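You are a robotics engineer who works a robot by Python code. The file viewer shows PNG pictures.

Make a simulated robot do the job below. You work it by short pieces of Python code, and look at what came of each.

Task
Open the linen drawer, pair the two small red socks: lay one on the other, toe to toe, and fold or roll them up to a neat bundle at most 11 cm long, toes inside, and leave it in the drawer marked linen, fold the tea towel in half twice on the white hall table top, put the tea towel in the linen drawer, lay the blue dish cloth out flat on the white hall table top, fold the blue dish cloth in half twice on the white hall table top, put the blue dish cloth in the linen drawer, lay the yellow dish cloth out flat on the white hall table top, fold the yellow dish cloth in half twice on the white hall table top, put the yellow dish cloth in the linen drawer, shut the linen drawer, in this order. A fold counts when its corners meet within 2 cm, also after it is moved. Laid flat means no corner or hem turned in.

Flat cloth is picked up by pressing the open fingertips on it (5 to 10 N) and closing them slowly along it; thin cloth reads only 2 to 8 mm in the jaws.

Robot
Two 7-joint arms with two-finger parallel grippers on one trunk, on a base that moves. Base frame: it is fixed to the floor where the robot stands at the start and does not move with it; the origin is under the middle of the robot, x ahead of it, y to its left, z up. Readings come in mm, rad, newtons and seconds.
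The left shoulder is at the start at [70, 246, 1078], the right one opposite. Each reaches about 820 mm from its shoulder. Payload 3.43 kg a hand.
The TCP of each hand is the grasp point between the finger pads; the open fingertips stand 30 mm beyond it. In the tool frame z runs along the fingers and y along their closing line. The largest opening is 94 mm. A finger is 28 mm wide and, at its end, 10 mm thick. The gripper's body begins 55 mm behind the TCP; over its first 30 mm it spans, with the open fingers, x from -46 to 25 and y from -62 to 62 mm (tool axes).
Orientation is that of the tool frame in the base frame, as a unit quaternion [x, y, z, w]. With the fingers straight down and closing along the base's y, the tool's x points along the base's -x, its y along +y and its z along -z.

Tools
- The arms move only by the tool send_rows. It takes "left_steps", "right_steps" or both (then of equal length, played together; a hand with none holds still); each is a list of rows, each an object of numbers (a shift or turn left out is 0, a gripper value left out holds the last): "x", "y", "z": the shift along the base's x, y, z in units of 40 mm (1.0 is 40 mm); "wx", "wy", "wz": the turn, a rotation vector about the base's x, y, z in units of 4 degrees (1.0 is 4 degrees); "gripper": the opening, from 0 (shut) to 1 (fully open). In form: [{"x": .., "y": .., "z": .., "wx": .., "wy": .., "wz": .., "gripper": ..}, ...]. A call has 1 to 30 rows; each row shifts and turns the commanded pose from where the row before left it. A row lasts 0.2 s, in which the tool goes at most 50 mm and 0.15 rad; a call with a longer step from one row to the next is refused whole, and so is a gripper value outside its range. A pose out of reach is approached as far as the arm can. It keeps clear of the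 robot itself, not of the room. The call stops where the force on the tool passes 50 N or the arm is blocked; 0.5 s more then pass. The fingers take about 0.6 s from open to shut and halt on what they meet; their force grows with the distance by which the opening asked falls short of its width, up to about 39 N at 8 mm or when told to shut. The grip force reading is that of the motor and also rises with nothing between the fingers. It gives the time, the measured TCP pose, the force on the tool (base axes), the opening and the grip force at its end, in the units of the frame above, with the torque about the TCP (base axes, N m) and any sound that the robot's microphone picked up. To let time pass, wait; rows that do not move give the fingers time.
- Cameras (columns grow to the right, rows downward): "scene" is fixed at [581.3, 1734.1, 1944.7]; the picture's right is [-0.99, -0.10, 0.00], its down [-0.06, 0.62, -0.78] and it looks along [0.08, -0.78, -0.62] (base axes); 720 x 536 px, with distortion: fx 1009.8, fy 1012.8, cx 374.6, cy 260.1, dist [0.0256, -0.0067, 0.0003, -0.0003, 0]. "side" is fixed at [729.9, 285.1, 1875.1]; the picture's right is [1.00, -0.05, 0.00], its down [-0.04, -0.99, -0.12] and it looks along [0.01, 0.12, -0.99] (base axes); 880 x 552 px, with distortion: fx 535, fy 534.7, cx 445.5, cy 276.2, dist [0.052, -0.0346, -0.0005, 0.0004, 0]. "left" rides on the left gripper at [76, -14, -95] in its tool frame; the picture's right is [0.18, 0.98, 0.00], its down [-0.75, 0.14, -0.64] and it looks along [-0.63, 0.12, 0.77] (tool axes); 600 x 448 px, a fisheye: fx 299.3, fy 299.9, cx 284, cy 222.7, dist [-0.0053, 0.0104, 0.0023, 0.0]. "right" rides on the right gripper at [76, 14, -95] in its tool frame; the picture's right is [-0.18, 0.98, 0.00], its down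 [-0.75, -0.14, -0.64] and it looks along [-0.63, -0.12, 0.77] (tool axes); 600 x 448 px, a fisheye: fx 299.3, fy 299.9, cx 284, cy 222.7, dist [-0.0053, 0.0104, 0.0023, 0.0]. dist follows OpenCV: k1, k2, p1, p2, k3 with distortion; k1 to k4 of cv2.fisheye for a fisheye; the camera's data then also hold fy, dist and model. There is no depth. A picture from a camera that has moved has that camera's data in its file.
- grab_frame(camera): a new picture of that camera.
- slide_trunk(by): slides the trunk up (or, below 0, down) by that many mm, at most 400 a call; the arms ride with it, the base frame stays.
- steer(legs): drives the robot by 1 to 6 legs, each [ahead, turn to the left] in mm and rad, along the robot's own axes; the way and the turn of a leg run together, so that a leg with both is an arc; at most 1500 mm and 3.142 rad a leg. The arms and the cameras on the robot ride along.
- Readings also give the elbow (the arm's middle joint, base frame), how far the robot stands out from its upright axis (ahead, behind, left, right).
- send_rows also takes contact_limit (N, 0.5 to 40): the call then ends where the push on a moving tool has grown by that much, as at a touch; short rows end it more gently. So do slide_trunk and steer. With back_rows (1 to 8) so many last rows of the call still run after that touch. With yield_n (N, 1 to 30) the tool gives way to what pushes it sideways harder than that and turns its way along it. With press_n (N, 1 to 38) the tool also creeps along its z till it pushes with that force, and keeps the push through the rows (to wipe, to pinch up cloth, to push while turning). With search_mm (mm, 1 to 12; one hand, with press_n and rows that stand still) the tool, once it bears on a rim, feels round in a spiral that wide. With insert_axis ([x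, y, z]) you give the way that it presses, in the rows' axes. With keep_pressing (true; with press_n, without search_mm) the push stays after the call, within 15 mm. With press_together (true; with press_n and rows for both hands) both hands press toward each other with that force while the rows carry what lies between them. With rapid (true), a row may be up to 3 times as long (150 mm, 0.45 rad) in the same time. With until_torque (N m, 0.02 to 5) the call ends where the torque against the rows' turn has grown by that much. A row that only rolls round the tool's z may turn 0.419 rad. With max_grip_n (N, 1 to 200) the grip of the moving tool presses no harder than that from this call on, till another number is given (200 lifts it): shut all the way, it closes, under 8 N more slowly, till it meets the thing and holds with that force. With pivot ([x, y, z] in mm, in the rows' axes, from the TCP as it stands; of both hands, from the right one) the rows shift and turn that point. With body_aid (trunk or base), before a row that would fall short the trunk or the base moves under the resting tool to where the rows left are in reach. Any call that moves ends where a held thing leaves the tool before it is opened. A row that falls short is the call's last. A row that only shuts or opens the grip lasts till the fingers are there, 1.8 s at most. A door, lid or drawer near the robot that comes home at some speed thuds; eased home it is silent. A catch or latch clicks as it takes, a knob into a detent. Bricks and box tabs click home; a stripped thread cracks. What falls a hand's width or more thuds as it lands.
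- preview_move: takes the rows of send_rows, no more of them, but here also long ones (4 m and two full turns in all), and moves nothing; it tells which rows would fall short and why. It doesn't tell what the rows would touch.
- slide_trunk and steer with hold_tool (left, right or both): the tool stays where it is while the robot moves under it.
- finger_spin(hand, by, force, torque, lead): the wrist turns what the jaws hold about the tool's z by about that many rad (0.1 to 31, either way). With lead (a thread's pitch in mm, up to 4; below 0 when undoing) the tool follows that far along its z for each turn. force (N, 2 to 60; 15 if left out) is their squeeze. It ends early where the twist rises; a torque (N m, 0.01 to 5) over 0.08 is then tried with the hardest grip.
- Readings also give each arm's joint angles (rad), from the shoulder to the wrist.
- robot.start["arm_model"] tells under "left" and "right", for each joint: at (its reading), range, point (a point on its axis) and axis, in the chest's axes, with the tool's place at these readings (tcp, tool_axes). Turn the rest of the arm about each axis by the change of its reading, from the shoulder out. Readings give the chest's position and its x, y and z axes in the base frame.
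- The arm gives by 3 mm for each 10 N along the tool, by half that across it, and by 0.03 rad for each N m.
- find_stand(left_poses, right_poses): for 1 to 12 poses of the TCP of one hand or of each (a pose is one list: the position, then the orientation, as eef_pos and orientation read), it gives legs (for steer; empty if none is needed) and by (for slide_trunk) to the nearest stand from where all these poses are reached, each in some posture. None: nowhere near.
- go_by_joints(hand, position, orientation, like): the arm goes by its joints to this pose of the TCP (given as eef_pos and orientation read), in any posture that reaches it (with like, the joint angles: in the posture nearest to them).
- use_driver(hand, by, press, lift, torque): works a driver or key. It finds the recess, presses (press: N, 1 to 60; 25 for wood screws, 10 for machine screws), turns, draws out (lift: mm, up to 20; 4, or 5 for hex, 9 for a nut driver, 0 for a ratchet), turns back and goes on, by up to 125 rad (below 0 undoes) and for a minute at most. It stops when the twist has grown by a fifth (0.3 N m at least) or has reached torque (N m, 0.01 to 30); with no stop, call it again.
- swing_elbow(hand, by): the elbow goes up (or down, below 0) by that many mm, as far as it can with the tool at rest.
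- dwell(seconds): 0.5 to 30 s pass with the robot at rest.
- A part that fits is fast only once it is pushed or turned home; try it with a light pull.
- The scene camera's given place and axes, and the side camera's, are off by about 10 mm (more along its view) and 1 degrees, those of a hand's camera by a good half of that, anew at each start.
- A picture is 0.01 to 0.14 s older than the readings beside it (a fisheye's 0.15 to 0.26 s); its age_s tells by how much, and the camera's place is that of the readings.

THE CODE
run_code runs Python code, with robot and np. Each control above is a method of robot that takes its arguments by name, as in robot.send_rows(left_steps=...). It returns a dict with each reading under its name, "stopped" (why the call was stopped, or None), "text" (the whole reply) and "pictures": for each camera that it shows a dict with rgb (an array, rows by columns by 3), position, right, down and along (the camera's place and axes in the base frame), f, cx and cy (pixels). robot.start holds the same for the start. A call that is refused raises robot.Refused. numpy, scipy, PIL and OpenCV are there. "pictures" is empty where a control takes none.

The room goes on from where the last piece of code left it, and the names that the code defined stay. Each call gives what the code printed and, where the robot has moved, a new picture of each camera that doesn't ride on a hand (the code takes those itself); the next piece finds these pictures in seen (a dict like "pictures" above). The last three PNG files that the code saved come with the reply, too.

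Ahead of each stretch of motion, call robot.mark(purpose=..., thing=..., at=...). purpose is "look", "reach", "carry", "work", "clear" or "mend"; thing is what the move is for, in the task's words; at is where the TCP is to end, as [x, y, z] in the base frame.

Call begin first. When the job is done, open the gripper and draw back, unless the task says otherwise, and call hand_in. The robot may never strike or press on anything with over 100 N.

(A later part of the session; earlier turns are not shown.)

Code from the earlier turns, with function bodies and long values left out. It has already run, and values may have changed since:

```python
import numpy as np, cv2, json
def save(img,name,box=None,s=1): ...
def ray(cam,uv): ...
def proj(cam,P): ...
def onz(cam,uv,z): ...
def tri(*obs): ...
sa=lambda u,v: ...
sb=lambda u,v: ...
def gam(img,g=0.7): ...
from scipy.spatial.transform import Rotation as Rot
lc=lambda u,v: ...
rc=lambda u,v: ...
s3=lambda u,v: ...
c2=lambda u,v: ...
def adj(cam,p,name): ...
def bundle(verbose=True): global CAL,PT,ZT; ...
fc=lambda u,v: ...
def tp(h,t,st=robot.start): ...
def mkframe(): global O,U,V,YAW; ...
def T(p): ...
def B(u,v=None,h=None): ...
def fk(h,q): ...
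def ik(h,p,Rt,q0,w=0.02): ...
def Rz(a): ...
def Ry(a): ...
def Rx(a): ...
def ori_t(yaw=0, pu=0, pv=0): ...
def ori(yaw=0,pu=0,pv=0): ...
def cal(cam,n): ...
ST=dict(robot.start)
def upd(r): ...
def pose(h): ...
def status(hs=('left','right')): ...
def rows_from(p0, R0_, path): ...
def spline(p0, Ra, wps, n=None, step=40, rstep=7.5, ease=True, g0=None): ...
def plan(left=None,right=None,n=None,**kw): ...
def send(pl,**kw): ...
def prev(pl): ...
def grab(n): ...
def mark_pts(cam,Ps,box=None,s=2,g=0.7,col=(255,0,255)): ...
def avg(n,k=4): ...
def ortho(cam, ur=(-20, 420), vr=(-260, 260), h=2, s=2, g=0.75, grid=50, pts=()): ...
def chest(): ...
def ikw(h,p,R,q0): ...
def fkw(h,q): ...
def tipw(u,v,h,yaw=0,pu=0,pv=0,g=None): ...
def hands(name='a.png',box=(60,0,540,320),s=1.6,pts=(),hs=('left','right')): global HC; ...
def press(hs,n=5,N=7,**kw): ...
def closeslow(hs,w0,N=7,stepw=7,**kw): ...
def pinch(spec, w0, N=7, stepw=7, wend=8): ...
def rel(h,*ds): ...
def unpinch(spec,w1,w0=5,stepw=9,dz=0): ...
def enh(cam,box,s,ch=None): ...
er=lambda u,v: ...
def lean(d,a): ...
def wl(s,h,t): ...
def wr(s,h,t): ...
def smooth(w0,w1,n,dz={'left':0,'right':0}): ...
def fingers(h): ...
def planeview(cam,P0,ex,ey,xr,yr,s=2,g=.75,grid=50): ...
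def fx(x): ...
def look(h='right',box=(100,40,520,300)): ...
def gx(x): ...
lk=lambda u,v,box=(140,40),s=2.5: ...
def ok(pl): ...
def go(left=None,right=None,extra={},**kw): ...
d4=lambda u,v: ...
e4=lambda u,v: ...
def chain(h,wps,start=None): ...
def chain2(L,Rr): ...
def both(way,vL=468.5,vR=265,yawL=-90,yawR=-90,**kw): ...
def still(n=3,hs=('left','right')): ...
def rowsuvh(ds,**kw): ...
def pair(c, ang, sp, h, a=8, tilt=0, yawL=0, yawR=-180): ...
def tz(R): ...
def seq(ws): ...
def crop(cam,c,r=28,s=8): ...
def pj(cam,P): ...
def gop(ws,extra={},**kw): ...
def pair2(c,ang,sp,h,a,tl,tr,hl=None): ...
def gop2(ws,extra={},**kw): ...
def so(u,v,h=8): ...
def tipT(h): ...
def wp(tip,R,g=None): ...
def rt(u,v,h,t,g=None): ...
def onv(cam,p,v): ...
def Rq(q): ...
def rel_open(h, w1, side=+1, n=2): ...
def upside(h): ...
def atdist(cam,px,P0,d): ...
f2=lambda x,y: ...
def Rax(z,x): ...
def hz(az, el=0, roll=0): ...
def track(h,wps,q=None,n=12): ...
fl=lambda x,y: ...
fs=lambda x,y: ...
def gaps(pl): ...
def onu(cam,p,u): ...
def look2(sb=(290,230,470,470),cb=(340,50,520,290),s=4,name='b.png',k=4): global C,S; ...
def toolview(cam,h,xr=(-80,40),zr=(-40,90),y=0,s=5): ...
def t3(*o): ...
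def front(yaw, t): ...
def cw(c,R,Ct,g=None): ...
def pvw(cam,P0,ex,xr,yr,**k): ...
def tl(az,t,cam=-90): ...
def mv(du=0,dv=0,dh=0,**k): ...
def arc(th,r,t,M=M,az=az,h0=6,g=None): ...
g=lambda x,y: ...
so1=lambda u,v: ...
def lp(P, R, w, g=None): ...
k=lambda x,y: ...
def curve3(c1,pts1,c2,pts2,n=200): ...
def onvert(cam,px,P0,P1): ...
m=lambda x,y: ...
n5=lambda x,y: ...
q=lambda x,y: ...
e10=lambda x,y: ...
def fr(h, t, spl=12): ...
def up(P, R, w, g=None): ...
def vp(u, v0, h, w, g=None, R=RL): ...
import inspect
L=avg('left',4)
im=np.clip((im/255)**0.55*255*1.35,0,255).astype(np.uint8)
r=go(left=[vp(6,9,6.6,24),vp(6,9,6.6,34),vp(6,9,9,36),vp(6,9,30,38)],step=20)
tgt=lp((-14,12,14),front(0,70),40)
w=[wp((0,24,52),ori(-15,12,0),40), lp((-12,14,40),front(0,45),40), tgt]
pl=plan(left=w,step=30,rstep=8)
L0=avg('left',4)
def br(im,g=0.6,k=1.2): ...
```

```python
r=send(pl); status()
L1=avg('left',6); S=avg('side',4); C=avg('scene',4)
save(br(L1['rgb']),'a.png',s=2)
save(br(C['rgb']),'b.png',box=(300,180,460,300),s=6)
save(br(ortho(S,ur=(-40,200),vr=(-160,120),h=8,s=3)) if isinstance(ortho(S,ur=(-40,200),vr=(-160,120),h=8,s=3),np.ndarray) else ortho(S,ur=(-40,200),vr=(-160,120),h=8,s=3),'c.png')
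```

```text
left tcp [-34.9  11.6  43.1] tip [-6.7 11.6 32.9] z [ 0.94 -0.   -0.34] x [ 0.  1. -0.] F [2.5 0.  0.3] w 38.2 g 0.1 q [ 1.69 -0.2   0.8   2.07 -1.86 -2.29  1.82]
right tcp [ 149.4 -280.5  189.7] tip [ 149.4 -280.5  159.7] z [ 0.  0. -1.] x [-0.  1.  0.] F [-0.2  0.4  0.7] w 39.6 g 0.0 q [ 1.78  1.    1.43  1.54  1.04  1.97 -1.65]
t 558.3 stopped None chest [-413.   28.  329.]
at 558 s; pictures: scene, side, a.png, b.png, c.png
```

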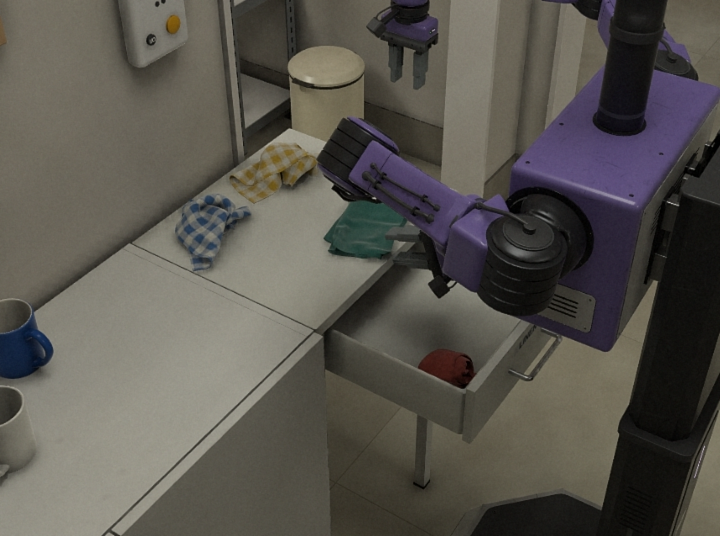

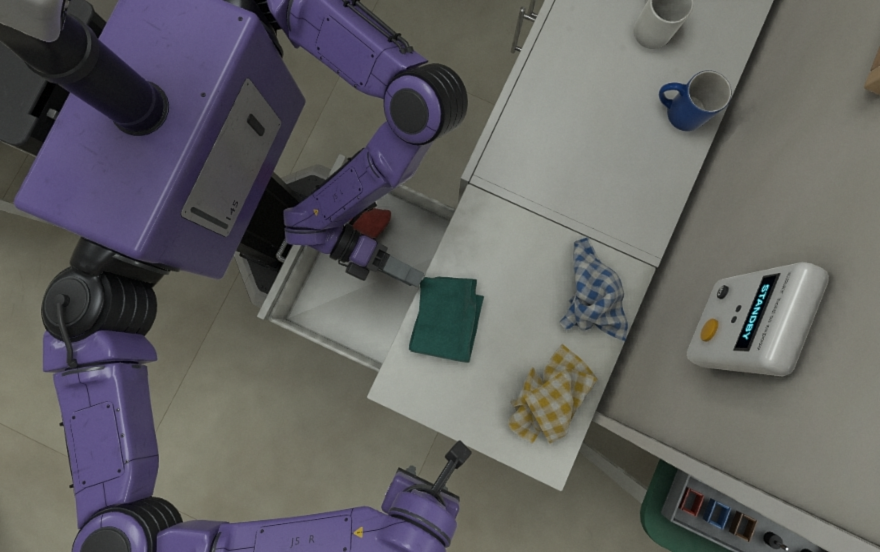

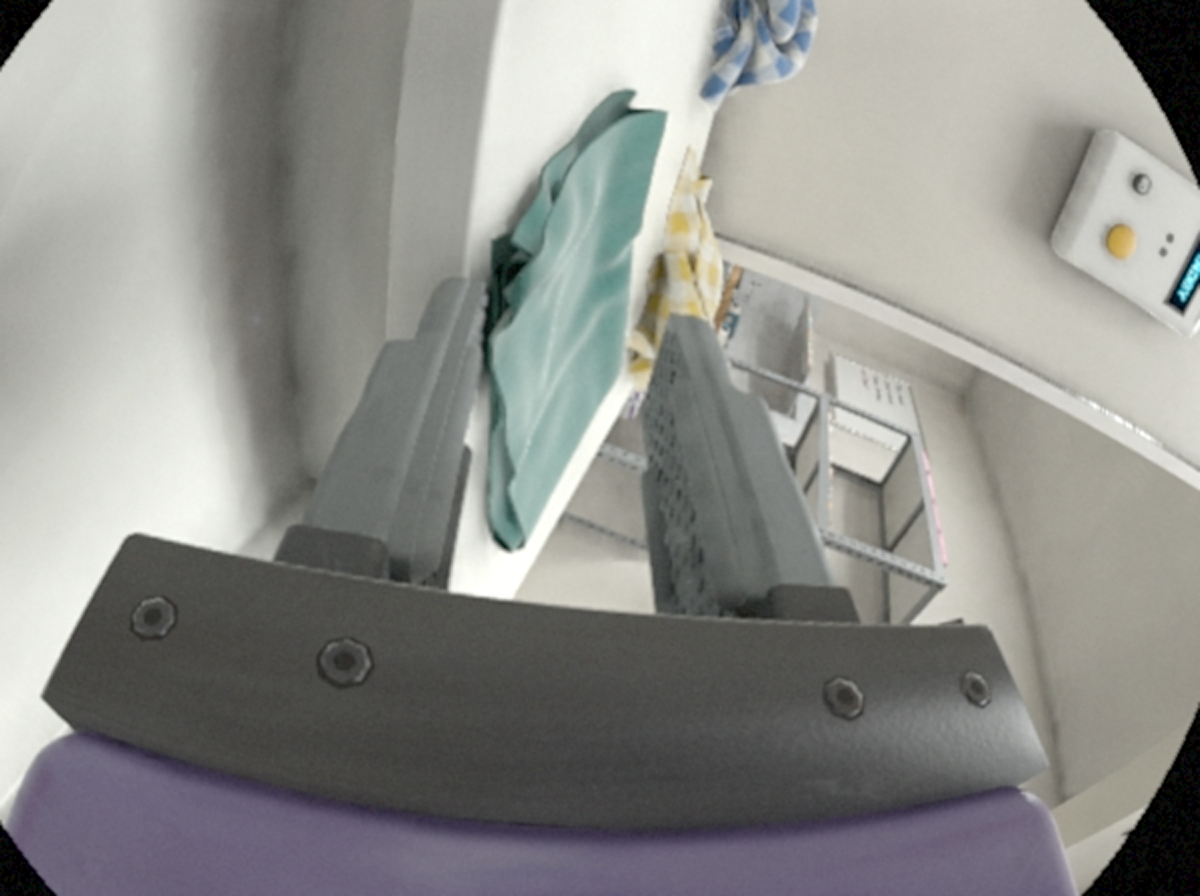

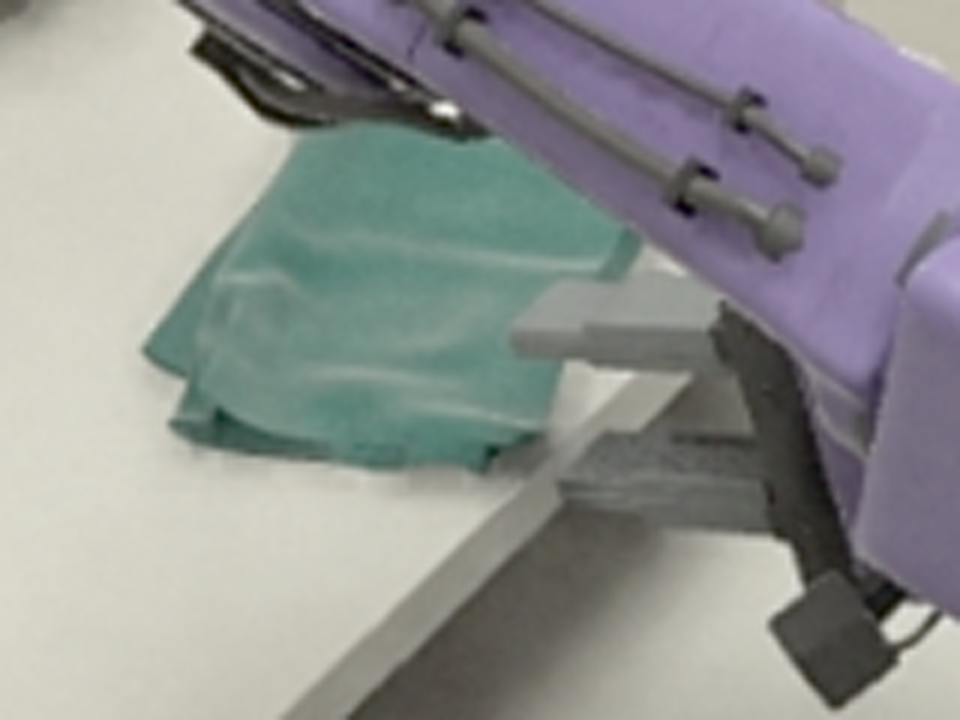

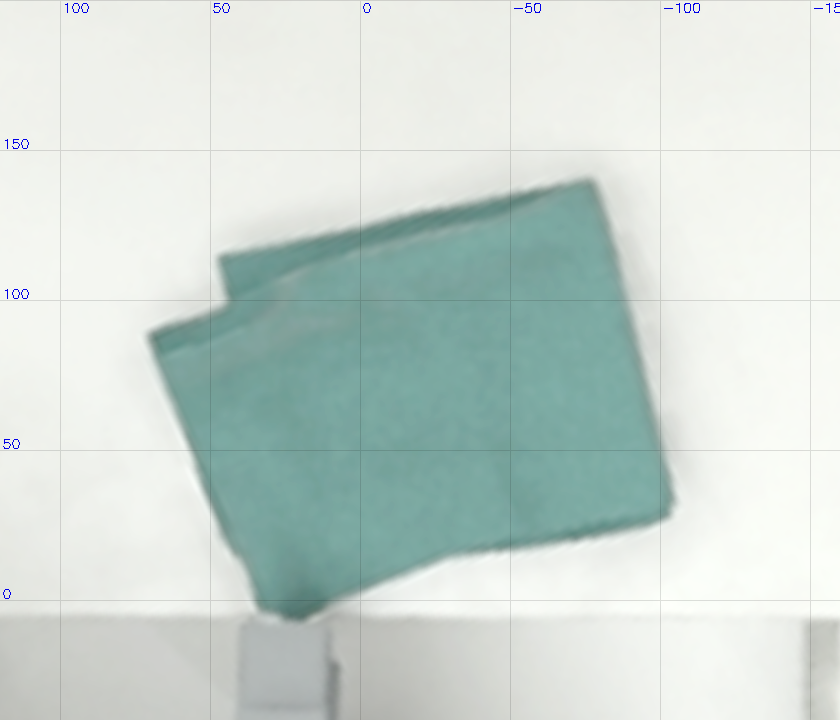

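```python
g1=grab('side'); print(np.round(g1['position'],1),np.round(S['position'],1), np.round(robot.grab_frame(camera='side')['pictures']['side']['position'],1))
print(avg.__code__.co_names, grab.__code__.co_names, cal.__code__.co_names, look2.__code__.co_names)
S2=cal(S,'side'); print(np.round(S2['position'],1), np.round(S2['along'],4), np.round(S['along'],4))
save(br(L1['rgb'],0.5,1.3),'a.png',box=(225,90,305,200),s=9)
```

```text
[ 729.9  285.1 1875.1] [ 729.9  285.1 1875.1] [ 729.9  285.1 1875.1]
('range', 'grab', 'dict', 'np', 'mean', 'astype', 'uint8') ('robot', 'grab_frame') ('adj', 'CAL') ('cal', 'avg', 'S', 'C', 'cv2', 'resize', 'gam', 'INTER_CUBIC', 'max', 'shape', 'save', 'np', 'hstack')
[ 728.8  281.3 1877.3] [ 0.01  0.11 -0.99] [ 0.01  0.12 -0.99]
at 558 s; pictures: a.png
```

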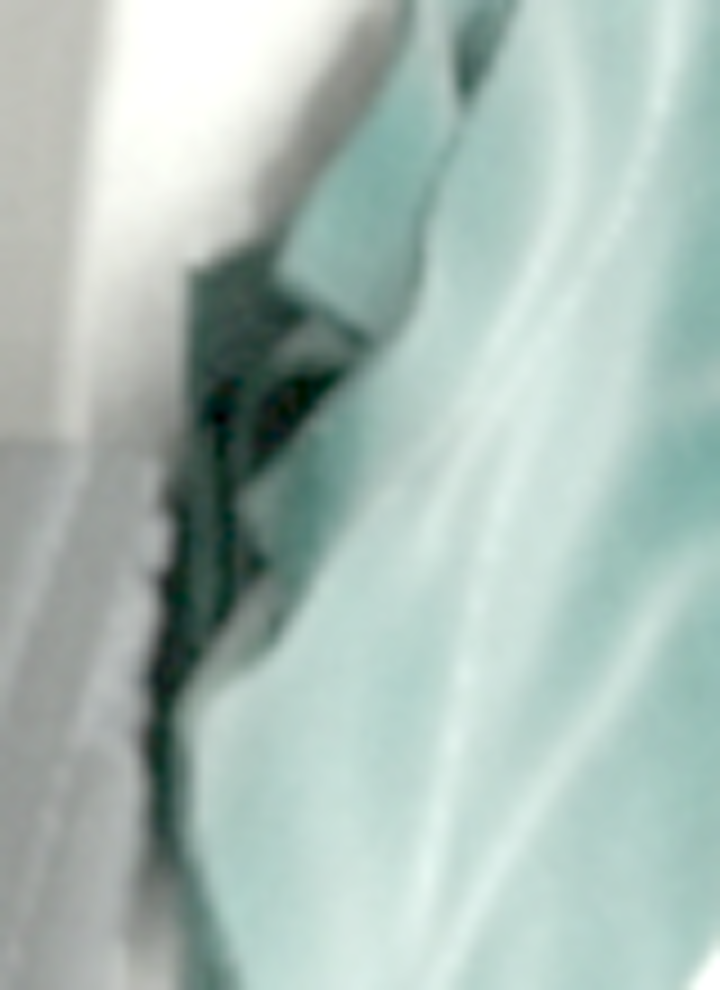

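```python
print(CAL.keys())
def cam(n,k=4):
    c=avg(n,k)
    return cal(c,n) if n in CAL else c
S=cam('side',8); C=cam('scene',10); L1=cam('left',10); L0c=cal(L0,'left') if 'left' in CAL else L0
Rr_=cam('right',8)
save(br(C['rgb'],0.5,1.25),'a.png',box=(362,238,402,268),s=24)
save(br(Rr_['rgb']),'b.png',s=2)
save(br(ortho(S,ur=(-40,200),vr=(-160,120),h=8,s=3)),'c.png')
for nm,p in dict(A=(246.1,120),C=(255.6,120.6),D=(251.7,145.6),B=(260.5,125.5)).items():
    print(nm,[np.round(T(onz(L1,p,846.9+h)),1) for h in (4.5,7,10,13)])
```

```text
dict_keys(['side', 'scene', 'left', 'right'])
A [array([10. , 24. ,  4.5]), array([ 4.4, 26.3,  7. ]), array([-2.3, 29.1, 10. ]), array([-9. , 31.9, 13. ])]
C [array([22.3, 20. ,  4.5]), array([16.2, 22.5,  7. ]), array([ 8.8, 25.5, 10. ]), array([ 1.5, 28.5, 13. ])]
D [array([21.8,  5.1,  4.5]), array([15.7,  8.3,  7. ]), array([ 8.4, 12. , 10. ]), array([ 1.1, 15.8, 13. ])]
B [array([30.6, 14.5,  4.5]), array([24.1, 17.2,  7. ]), array([16.3, 20.5, 10. ]), array([ 8.5, 23.8, 13. ])]
at 558 s; pictures: a.png, b.png, c.png
```

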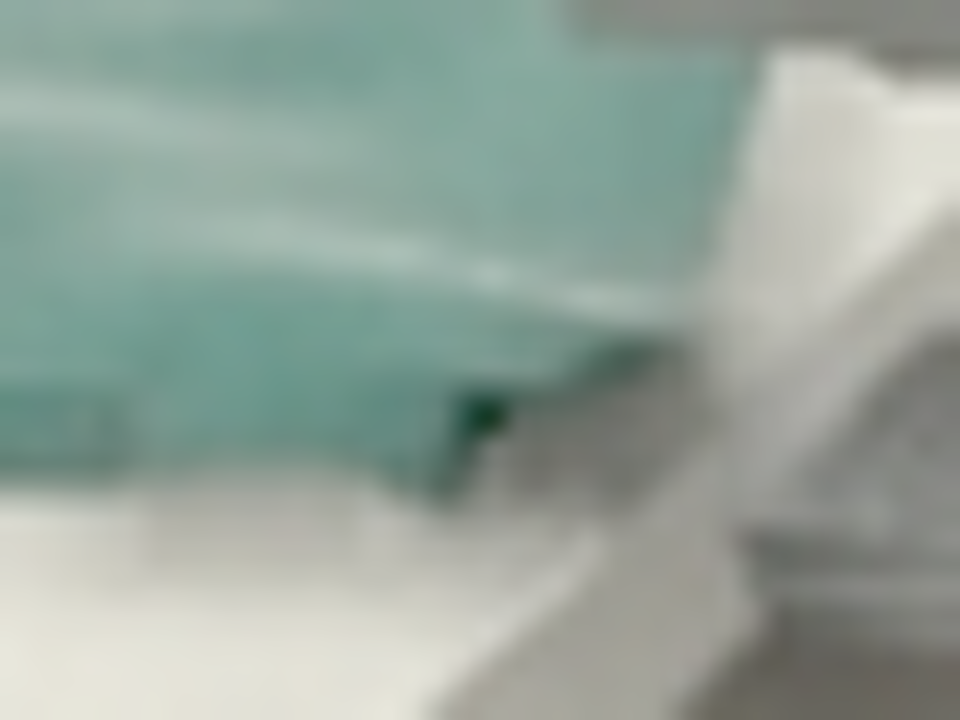

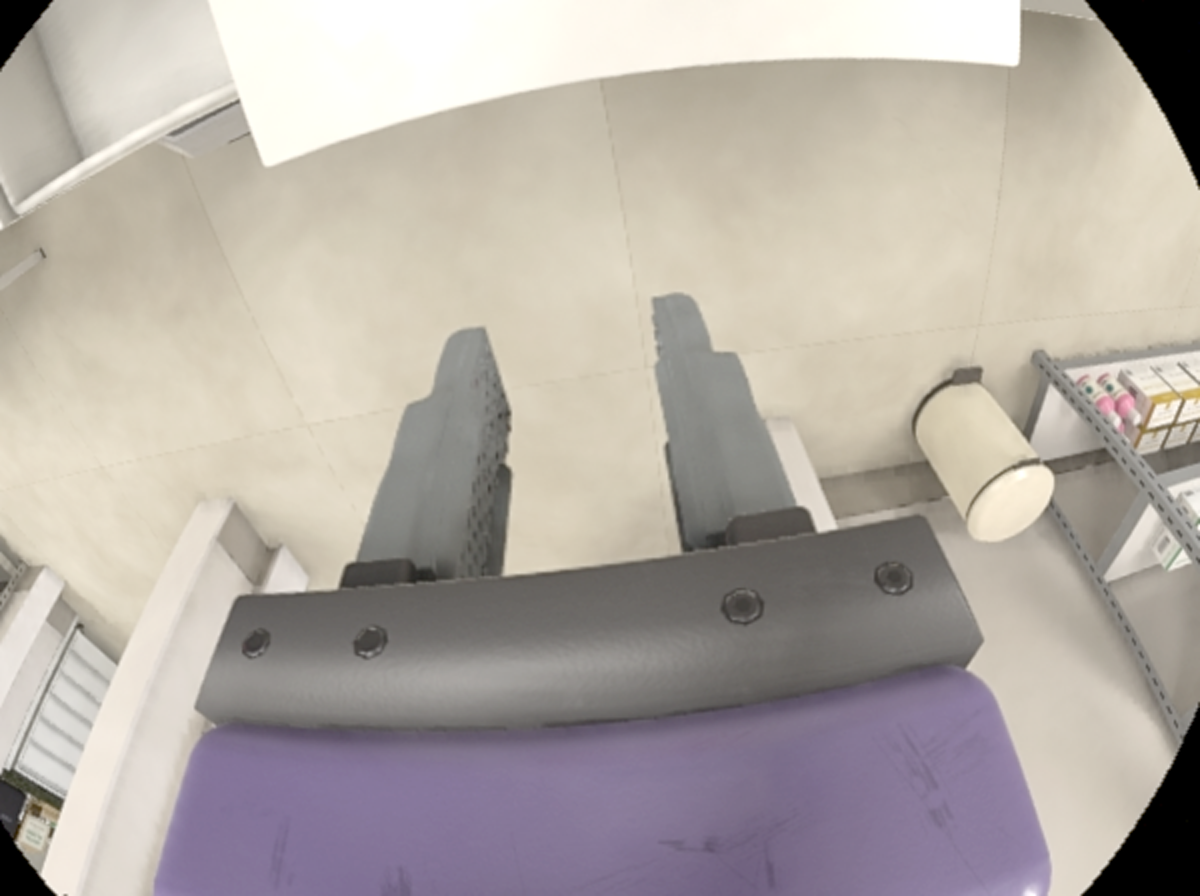

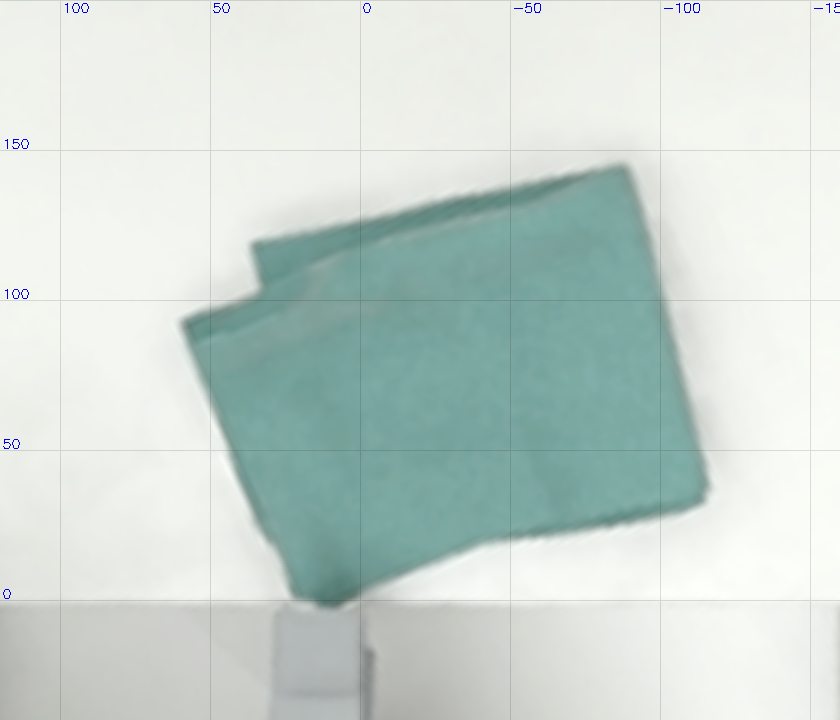

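```python
print('A',t3((L0c,(281.3,169.3)),(L1,(246.1,120))))
print('A scene',t3((C,(380.3,258.8)),(L1,(246.1,120))))
print('C scene',t3((C,(380.3,258.8)),(L1,(255.6,120.6))))
def epi(c1,p,c2,hs=np.arange(3,22,1.5)):
    return [onz(c1,p,846.9+h) for h in hs]
import cv2
def show(c,box,s,curves,g=0.5,k=1.3):
    im=br(c['rgb'],g,k)[box[1]:box[3],box[0]:box[2]]
    im=cv2.resize(im,None,fx=s,fy=s,interpolation=cv2.INTER_CUBIC).copy()
    cols=[(255,0,0),(255,0,255),(0,0,255),(255,140,0),(0,160,0),(0,0,0)]
    for i,cv in enumerate(curves):
        for P in cv:
            q=np.array(pj(c,P)).ravel()
            cv2.circle(im,(int((q[0]-box[0]+.5)*s),int((q[1]-box[1]+.5)*s)),2,cols[i%6],-1)
    return im
pts=[(246.1,120),(255.6,120.6),(251.7,145.6),(260.5,125.5),(245,169.4),(254.5,163)]
cur=[epi(L1,p,None) for p in pts]
save(show(L0c,(230,125,310,205),11,cur),'a.png')
save(show(C,(362,238,402,268),24,cur),'b.png')
```

```text
A (array([12. , 25.8,  5.1]), array([2.6, 2.6]))
A scene (array([ 7.7, 25.2,  5.2]), array([0.4, 0.4]))
C scene (array([ 5.1, 28.3, 10.2]), array([1.9, 1.9]))
at 558 s; pictures: a.png, b.png
```

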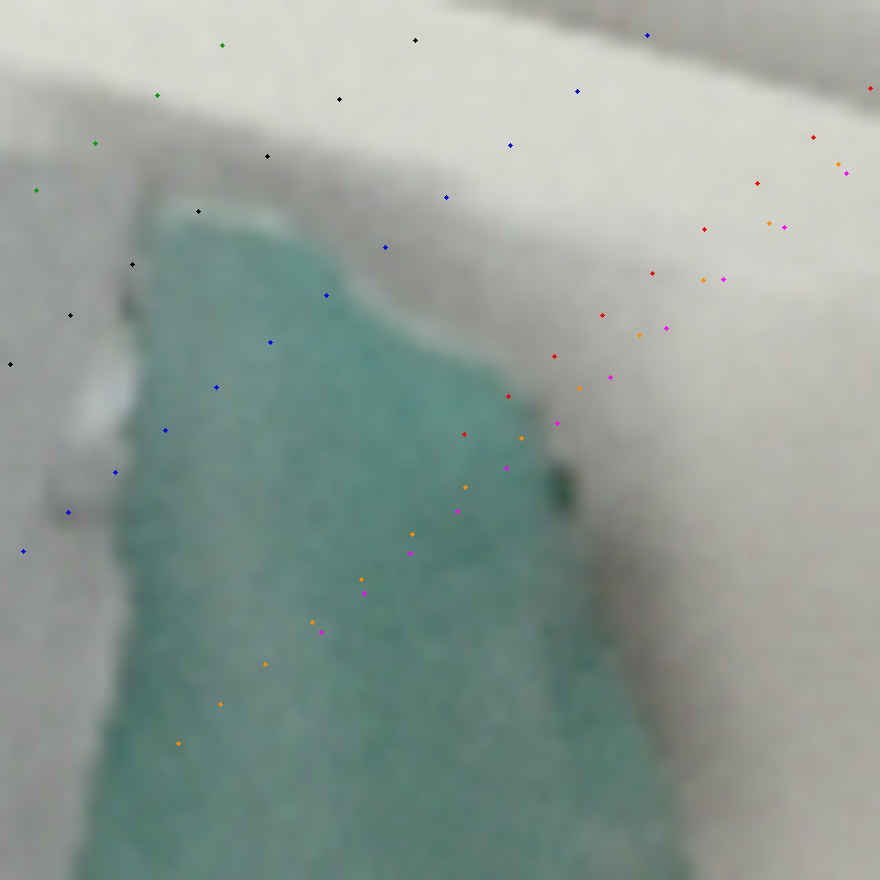

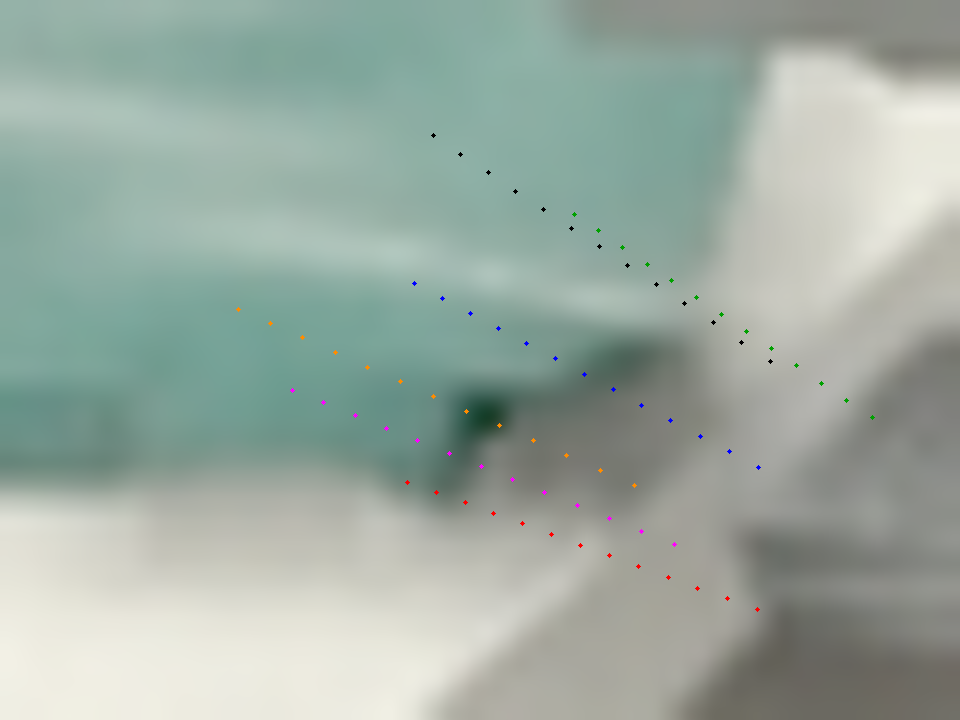

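```python
import dis
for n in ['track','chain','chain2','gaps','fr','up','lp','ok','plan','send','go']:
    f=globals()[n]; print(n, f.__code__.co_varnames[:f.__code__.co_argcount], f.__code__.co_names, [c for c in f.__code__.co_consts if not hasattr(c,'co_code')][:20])
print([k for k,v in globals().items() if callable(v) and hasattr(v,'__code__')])
RT=Rz(-np.degrees(YAW))
print(np.round(RT@fr('right',70),2)); print(np.round(RT@fr('left',70),2))
print(ST.keys())
```

```text
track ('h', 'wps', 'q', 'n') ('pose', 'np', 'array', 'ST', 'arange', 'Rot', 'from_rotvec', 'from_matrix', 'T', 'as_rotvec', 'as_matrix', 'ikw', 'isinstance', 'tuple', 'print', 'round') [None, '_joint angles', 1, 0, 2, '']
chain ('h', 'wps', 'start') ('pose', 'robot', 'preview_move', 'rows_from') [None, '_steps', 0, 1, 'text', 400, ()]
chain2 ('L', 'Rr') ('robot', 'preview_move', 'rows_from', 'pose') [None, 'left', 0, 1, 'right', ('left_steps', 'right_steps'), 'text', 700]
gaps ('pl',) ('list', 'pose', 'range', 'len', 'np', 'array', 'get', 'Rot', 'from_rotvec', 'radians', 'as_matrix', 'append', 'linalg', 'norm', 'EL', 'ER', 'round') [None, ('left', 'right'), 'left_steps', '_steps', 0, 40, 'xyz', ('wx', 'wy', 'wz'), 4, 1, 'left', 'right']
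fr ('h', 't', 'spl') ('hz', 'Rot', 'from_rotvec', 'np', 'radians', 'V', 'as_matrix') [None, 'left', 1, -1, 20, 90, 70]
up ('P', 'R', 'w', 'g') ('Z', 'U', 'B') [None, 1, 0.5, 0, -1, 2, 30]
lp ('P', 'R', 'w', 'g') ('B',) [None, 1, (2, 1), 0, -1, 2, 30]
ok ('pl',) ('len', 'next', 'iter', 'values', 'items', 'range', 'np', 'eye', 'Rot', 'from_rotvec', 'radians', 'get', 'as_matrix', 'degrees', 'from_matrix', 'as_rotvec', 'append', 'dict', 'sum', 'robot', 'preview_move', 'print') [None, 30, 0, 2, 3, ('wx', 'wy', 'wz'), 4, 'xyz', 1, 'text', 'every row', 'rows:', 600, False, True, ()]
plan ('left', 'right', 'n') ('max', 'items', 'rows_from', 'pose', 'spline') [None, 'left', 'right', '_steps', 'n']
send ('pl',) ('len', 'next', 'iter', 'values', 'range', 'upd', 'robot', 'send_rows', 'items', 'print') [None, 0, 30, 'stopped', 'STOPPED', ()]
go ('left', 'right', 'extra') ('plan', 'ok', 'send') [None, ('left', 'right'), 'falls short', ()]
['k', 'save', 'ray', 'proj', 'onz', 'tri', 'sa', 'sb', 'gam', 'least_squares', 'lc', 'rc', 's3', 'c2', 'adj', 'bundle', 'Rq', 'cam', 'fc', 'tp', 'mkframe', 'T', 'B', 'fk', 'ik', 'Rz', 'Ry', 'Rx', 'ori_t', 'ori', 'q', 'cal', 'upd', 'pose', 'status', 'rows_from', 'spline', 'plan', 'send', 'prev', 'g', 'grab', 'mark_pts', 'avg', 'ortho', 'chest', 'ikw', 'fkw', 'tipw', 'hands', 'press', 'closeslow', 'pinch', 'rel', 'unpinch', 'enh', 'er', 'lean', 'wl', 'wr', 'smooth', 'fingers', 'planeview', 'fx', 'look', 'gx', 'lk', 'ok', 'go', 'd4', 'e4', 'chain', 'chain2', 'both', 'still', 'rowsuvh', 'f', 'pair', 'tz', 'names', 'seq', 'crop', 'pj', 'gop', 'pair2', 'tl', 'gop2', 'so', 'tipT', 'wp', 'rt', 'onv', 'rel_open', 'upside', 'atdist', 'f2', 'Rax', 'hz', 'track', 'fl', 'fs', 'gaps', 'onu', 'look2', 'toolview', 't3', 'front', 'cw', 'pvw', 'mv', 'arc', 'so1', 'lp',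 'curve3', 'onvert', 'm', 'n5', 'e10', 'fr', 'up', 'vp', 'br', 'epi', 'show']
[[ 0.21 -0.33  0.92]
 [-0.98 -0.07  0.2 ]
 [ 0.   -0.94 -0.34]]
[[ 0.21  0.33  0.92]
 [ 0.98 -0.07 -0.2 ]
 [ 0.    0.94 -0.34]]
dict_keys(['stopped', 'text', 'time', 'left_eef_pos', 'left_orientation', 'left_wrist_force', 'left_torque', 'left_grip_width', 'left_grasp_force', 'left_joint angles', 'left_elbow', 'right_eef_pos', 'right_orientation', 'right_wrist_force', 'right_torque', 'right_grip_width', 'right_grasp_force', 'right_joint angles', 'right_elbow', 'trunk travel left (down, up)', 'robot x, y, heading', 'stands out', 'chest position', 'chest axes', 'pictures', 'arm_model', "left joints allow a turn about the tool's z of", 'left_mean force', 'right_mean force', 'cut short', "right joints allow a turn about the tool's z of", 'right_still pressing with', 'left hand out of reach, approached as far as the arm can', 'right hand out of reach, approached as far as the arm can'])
at 558 s; pictures: none, as the robot has not moved
```

```python
print(ST['trunk travel left (down, up)'])
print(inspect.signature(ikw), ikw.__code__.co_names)
def sh(w,dz=0,du=0): return (np.array(w[0])-np.array([0,0,dz])-du*U,w[1],w[2] if len(w)>2 else None)
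def carry(h,v,spl=12,dv=-20):
    return [up((54 if h=='right' else 33,v,25),fr(h,70,spl),66), up((54 if h=='right' else 33,v,8),fr(h,70,spl),66), up((-3,v,8),fr(h,70,spl),66),
      wp((-3,v,9),fr(h,70,spl),0),wp((-8,v,45),fr(h,45,spl)),wp((-20,v+dv*.3,80),fr(h,25,spl)),wp((-38,v+dv*.7,85),fr(h,15,spl)),wp((-36,v+dv,20),fr(h,22,spl)),wp((-38,v+dv,-36),fr(h,30,spl)),wp((-86,v+dv,-62),fr(h,30,spl)),wp((-108,v+dv,-112),fr(h,30,spl))]
for dz in (0,80):
    print('dz',dz)
    W=[wp((120,-230,140),fr('right',30,12))]+carry('right',-92)
    try: track('right',[sh(w,dz) for w in W])
    except Exception as e: print('ERR',e)
```

```text
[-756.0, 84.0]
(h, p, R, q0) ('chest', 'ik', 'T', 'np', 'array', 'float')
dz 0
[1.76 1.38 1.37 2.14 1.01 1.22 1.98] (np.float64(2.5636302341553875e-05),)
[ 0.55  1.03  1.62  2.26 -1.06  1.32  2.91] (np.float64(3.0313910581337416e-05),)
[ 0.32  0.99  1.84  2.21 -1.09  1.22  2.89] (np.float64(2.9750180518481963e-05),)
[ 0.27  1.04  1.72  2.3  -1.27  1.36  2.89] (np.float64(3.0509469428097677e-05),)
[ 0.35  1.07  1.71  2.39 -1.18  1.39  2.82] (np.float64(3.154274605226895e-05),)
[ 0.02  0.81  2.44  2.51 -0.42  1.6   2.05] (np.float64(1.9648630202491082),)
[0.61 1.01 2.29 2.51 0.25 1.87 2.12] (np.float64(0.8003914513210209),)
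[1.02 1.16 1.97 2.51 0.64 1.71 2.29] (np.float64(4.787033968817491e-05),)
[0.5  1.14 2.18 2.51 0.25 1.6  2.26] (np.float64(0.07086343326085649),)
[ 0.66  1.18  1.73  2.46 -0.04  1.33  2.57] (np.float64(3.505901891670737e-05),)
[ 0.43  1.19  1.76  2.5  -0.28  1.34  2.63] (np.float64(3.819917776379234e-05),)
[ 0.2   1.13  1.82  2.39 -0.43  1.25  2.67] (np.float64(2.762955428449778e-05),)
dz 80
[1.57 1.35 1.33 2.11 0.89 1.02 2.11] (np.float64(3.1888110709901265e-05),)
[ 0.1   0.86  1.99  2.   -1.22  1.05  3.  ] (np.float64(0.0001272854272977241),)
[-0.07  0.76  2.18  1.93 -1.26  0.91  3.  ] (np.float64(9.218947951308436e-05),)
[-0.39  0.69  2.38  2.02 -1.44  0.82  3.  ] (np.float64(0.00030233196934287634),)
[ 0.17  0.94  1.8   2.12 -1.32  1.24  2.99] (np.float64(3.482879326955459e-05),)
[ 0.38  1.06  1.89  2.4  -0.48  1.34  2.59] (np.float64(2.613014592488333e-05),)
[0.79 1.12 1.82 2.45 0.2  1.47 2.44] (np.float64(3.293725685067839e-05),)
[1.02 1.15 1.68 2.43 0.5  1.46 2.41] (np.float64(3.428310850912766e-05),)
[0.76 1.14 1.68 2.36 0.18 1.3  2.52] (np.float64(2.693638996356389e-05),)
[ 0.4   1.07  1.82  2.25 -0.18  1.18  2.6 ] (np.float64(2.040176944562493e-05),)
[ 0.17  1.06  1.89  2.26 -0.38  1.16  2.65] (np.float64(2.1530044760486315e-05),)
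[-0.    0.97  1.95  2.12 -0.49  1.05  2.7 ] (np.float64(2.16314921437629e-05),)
at 558 s; pictures: none, as the robot has not moved
```

```python
def qtrack(h,wps,q=None,n=10,dz=0,start=None):
    p0,R0_=pose(h) if start is None else start
    q=np.array(ST[h+'_joint angles']) if q is None else np.array(q)
    out=[];p0=np.array(p0)
    for w in wps:
        p1=np.array(w[0])-np.array([0,0,dz]);R1=w[1]
        rv=Rot.from_matrix(R1@R0_.T).as_rotvec();e=0
        for k in range(1,n+1):
            res=ikw(h,p0+(p1-p0)*k/n,Rot.from_rotvec(rv*k/n).as_matrix()@R0_,q)
            q=res[0];e=max(e,res[1])
        out.append((np.round(q,2),round(float(e),3)));p0,R0_=p1,R1
    return out
def carry(h,v0,v1,spl=12,tl_=70):
    u0=54 if h=='right' else 33
    return [up((u0,v0,25),fr(h,tl_,spl),66), up((u0,v0,8),fr(h,tl_,spl),66), up((-3,v1,8),fr(h,tl_,spl),66),
      wp((-3,v1,9),fr(h,tl_,spl),0),wp((-4,v1,45),fr(h,45,spl)),wp((-10,v1,80),fr(h,25,spl)),wp((-30,v1,85),fr(h,15,spl)),wp((-32,v1,20),fr(h,22,spl)),wp((-36,v1,-36),fr(h,30,spl)),wp((-86,v1,-62),fr(h,30,spl)),wp((-108,v1,-112),fr(h,30,spl))]
for dz,v1,spl in ((0,-70,12),(40,-70,12),(40,-70,18),(60,-70,18)):
    print('dz',dz,v1,spl)
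    W=[wp((120,-230,140),fr('right',30,spl))]+carry('right',-92,v1,spl)
    o=qtrack('right',W,dz=dz)
    print(' q4',[float(x[0][3]) for x in o]);print(' q7',[float(x[0][6]) for x in o]);print(' e',[x[1] for x in o])
    o=qtrack('left',carry('left',-8,v1+84,spl),dz=dz)
    print(' L q4',[float(x[0][3]) for x in o]);print(' L q6',[float(x[0][5]) for x in o]);print(' e',[x[1] for x in o])
```

```text
dz 0 -70 12
 q4 [2.14, 2.26, 2.21, 2.28, 2.36, 2.51, 2.48, 2.44, 2.46, 2.41, 2.46, 2.35]
 q7 [1.97, 2.92, 2.89, 2.82, 2.74, 2.08, 2.31, 2.42, 2.5, 2.51, 2.52, 2.56]
 e [0.0, 0.0, 0.0, 0.0, 0.0, 0.838, 0.896, 0.0, 0.0, 0.0, 0.0, 0.0]
 L q4 [1.98, 1.94, 2.05, 2.12, 2.26, 2.2, 2.16, 2.18, 2.15, 2.2, 2.11]
 L q6 [-1.98, -1.97, -2.14, -2.11, -1.55, -1.32, -1.28, -1.27, -1.38, -1.52, -1.52]
 e [0.0, 0.0, 0.0, 0.0, 0.0, 0.0, 0.0, 0.0, 0.0, 0.0, 0.0]
dz 40 -70 12
 q4 [2.13, 2.13, 2.08, 2.15, 2.24, 2.46, 2.44, 2.41, 2.39, 2.32, 2.34, 2.22]
 q7 [2.04, 2.98, 2.98, 2.92, 2.84, 2.48, 2.39, 2.41, 2.49, 2.52, 2.54, 2.59]
 e [0.0, 0.0, 0.0, 0.0, 0.0, 0.0, 0.0, 0.0, 0.0, 0.0, 0.0, 0.0]
 L q4 [1.87, 1.81, 1.92, 2.0, 2.19, 2.17, 2.14, 2.12, 2.06, 2.1, 1.99]
 L q6 [-1.95, -1.93, -2.09, -2.08, -1.53, -1.28, -1.24, -1.25, -1.35, -1.47, -1.45]
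 e [0.0, 0.0, 0.0, 0.0, 0.0, 0.0, 0.0, 0.0, 0.0, 0.0, 0.0]
dz 40 -70 18
 q4 [2.1, 2.14, 2.08, 2.16, 2.25, 2.47, 2.45, 2.42, 2.4, 2.32, 2.35, 2.22]
 q7 [1.89, 3.0, 3.0, 2.99, 2.91, 2.53, 2.41, 2.4, 2.5, 2.54, 2.57, 2.61]
 e [0.0, 0.0, 0.0, 0.0, 0.0, 0.0, 0.0, 0.0, 0.0, 0.0, 0.0, 0.0]
 L q4 [1.91, 1.86, 1.96, 2.04, 2.23, 2.2, 2.17, 2.15, 2.09, 2.13, 2.02]
 L q6 [-1.84, -1.83, -1.99, -1.97, -1.37, -1.12, -1.1, -1.14, -1.24, -1.34, -1.31]
 e [0.0, 0.0, 0.0, 0.0, 0.0, 0.0, 0.0, 0.0, 0.0, 0.0, 0.0]
dz 60 -70 18
 q4 [2.09, 2.07, 2.01, 2.09, 2.18, 2.42, 2.42, 2.4, 2.36, 2.26, 2.29, 2.15]
 q7 [1.92, 3.0, 3.0, 3.0, 2.95, 2.55, 2.41, 2.4, 2.49, 2.54, 2.58, 2.62]
 e [0.0, 0.0, 0.0, 0.0, 0.0, 0.0, 0.0, 0.0, 0.0, 0.0, 0.0, 0.0]
 L q4 [1.85, 1.79, 1.89, 1.98, 2.18, 2.18, 2.15, 2.12, 2.04, 2.07, 1.95]
 L q6 [-1.83, -1.82, -1.98, -1.96, -1.36, -1.1, -1.08, -1.13, -1.21, -1.31, -1.28]
 e [0.0, 0.0, 0.0, 0.0, 0.0, 0.0, 0.0, 0.0, 0.0, 0.0, 0.0]
at 558 s; pictures: none, as the robot has not moved
```

```python
def carry(h,spl=12):
    u0,v0,v1={'right':(52,-92,-68),'left':(31,-8,18.5)}[h]
    F=lambda t: fr(h,t,spl)
    return [up((u0,v0,24),F(70),66), up((u0,v0,8),F(70),66), up((-3,v1,8),F(70),66),
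      wp((-3,v1,8),F(70),0),wp((14,v1,48),F(48)),wp((14,v1,85),F(25)),wp((-26,v1,88),F(12)),wp((-30,v1,20),F(20)),wp((-34,v1,-36),F(30)),wp((-80,v1,-62),F(32)),wp((-104,v1,-112),F(33))]
WR=[wp((90,-240,130),fr('right',25,12),50), up((-20,-110,60),fr('right',62,12),66), up((-8,-92,24),fr('right',70,12),66)]+carry('right')
WL=[pose('left')+(50,), up((-8,0,40),fr('left',70,8),66), up((-8,-8,24),fr('left',70,12),66)]+carry('left')
print(chain2(WL,WR))
o=qtrack('right',WR);print(' q4',[float(x[0][3]) for x in o]);print(' q7',[float(x[0][6]) for x in o]);print(' e',[x[1] for x in o])
```

```text
right hand would fall short: row 2, 3, 4 (row 2: joint 4 at its end (1 is at the shoulder); short by 136.0 mm and 0.401 rad; another posture of the arm reaches the last pose; with body_aid the robot looks for a place from which the rows are in reach)
 q4 [2.19, 2.51, 2.36, 2.26, 2.21, 2.28, 2.36, 2.5, 2.4, 2.39, 2.43, 2.41, 2.45, 2.34]
 q7 [1.91, 2.5, 2.84, 2.86, 2.89, 2.82, 2.74, 2.45, 2.36, 2.41, 2.5, 2.51, 2.52, 2.58]
 e [0.0, 3.533, 1.313, 0.0, 0.0, 0.0, 0.0, 0.0, 0.0, 0.0, 0.0, 0.0, 0.0, 0.0]
at 558 s; pictures: scene, side
```

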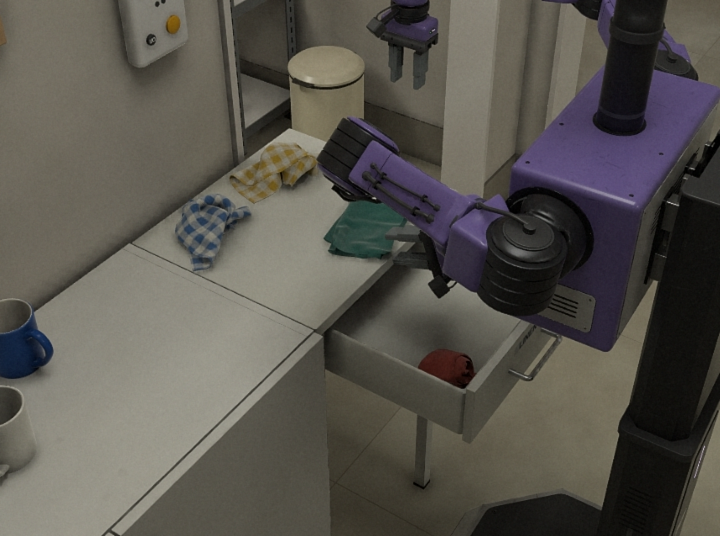

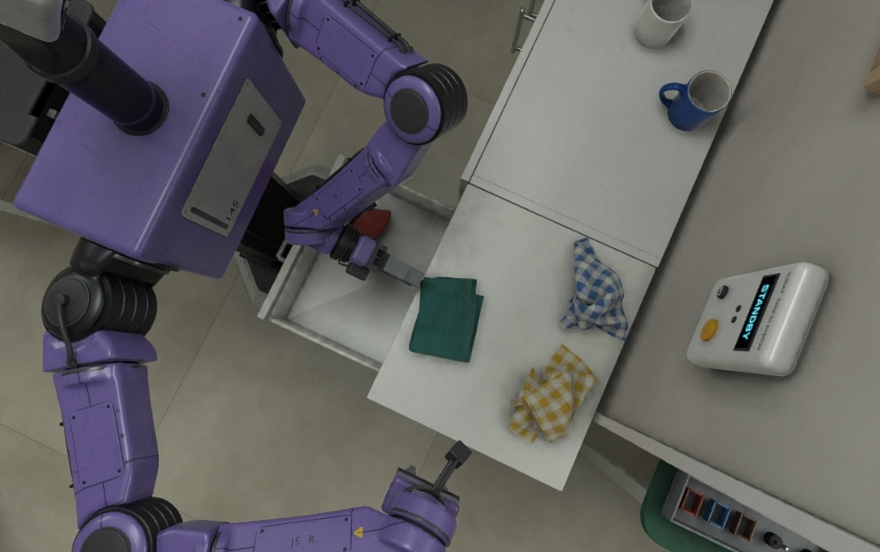

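```python
WR=[wp((140,-200,130),fr('right',5,12),50), wp((95,-100,75),fr('right',45,12),56), wp((50,-85,58),fr('right',76,12),60), wp((-16,-85,28),fr('right',80,12),66), up((-6,-90,26),fr('right',74,12),66)]+carry('right')
WL=[pose('left')+(50,)]*3+[up((-8,0,40),fr('left',70,8),66), up((-8,-8,24),fr('left',70,12),66)]+carry('left')
print(chain2(WL,WR))
o=qtrack('right',WR);print(' q4',[float(x[0][3]) for x in o]);print(' q7',[float(x[0][6]) for x in o]);print(' e',[x[1] for x in o])
```

```text
every row is in reach
 q4 [1.7, 2.33, 2.37, 2.36, 2.32, 2.26, 2.21, 2.28, 2.36, 2.5, 2.4, 2.39, 2.43, 2.41, 2.45, 2.34]
 q7 [1.71, 2.61, 2.78, 2.85, 2.9, 2.87, 2.89, 2.82, 2.74, 2.45, 2.36, 2.41, 2.5, 2.51, 2.52, 2.58]
 e [0.0, 0.0, 0.0, 0.0, 0.0, 0.0, 0.0, 0.0, 0.0, 0.0, 0.0, 0.0, 0.0, 0.0, 0.0, 0.0]
at 558 s; pictures: scene, side
```

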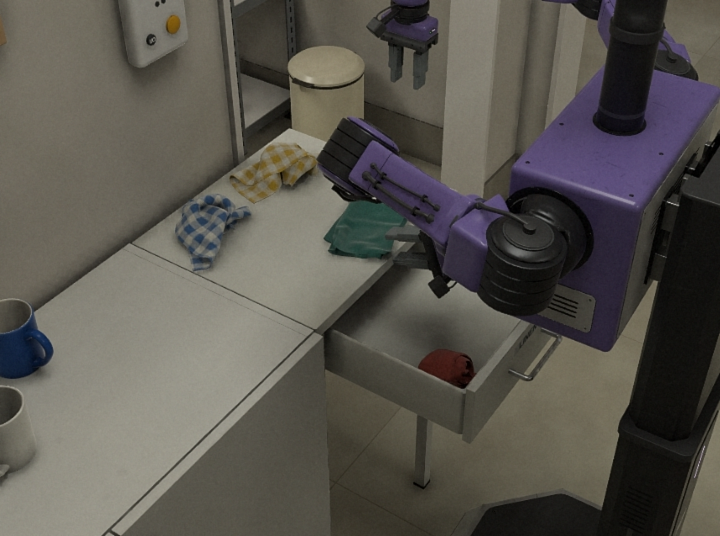

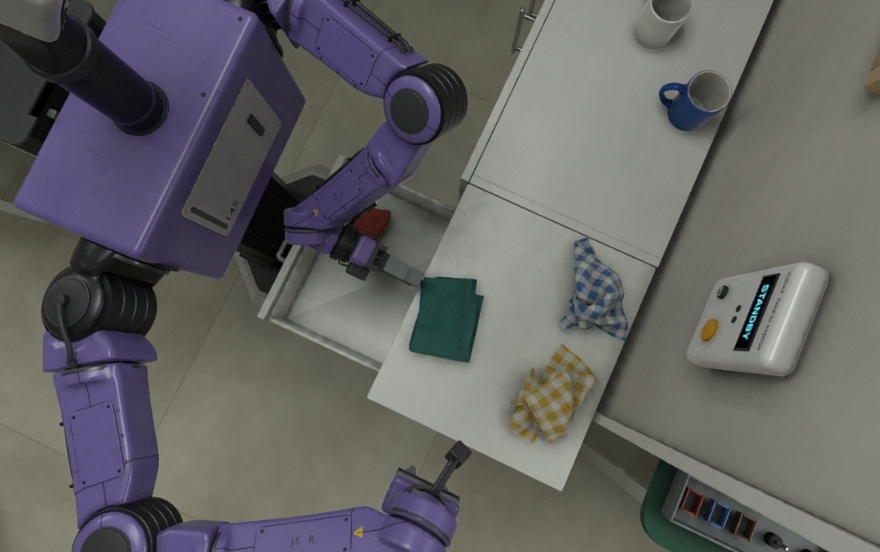

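```python
WR=[wp((146,-250,150),ori(-5,0,5),40),wp((135,-195,125),fr('right',6,12),40), wp((95,-100,70),fr('right',45,12),40), wp((48,-85,52),fr('right',76,12),40), wp((-10,-85,46),fr('right',81,12),42),wp((-17,-86,20),fr('right',79,12),58), up((-6,-90,26),fr('right',73,12),66), up((50,-92,24),fr('right',70,12),66)]
print(chain('right',WR))
o=qtrack('right',WR);print(' q4',[float(x[0][3]) for x in o]);print(' q7',[float(x[0][6]) for x in o]);print(' e',[x[1] for x in o])
pl=plan(right=WR[:7],step=35,rstep=8); print(len(pl['right_steps']), ok(pl))
# lowest finger clearance along the plan
def sim(pl,h):
    p,R=pose(h);out=[]
    g=ST[h+'_grip_width']
    for r in pl[h+'_steps']:
        p=p+40*np.array([r.get(k,0) for k in 'xyz']);R=Rot.from_rotvec(np.radians(4*np.array([r.get(k,0) for k in ('wx','wy','wz')]))).as_matrix()@R
        g=r.get('gripper',g/94)*94;out.append((p.copy(),R.copy(),g))
    return out
for p,R,g in sim(pl,'right')[-16:]:
    t=p+30*R[:,2]; a=T(t+(g/2+10)*R[:,1]); b=T(t-(g/2+10)*R[:,1]); lo=a if a[2]<b[2] else b
    print(np.round(lo),round(g))
```

```text
right hand would fall short: row 2, 3 (row 2: joint 7 at its end (1 is at the shoulder); short by 59.0 mm and 1.728 rad; another posture of the arm reaches the last pose; with body_aid the robot looks for a place from which the rows are in reach)
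 q4 [1.57, 1.74, 2.32, 2.36, 2.4, 2.35, 2.33, 2.26]
 q7 [-3.0, -1.79, -1.99, -2.52, -2.77, -2.79, -2.72, -2.52]
 e [0.0, 9.259, 0.0, 0.0, 0.0, 0.0, 0.0, 0.0]
40 rows: right hand would fall short: row 7, 8, 9, 10, 11, 12, 13, 14, 15, 16 (row 7: joint 7 at its end (1 is at the shoulder); short by 5.0 mm and 0.175 rad; another posture of the arm reaches the last pose; with body_aid the robot looks for a place from which the rows are in reach)
40 False
[ 109. -200.  126.] 40
[ 106. -198.  122.] 40
[ 104. -188.  113.] 40
[  98. -170.  100.] 40
[  91. -148.   84.] 40
[  82. -127.   68.] 40
[  76. -109.   54.] 40
[ 73. -98.  45.] 40
[ 68. -93.  37.] 40
[ 61. -90.  31.] 40
[ 52. -89.  26.] 40
[ 37. -87.  21.] 42
[  3. -86.  19.] 42
[-20. -88.   1.] 58
[-27. -91. -34.] 66
[-28. -95. -47.] 66
at 558 s; pictures: scene, side
```

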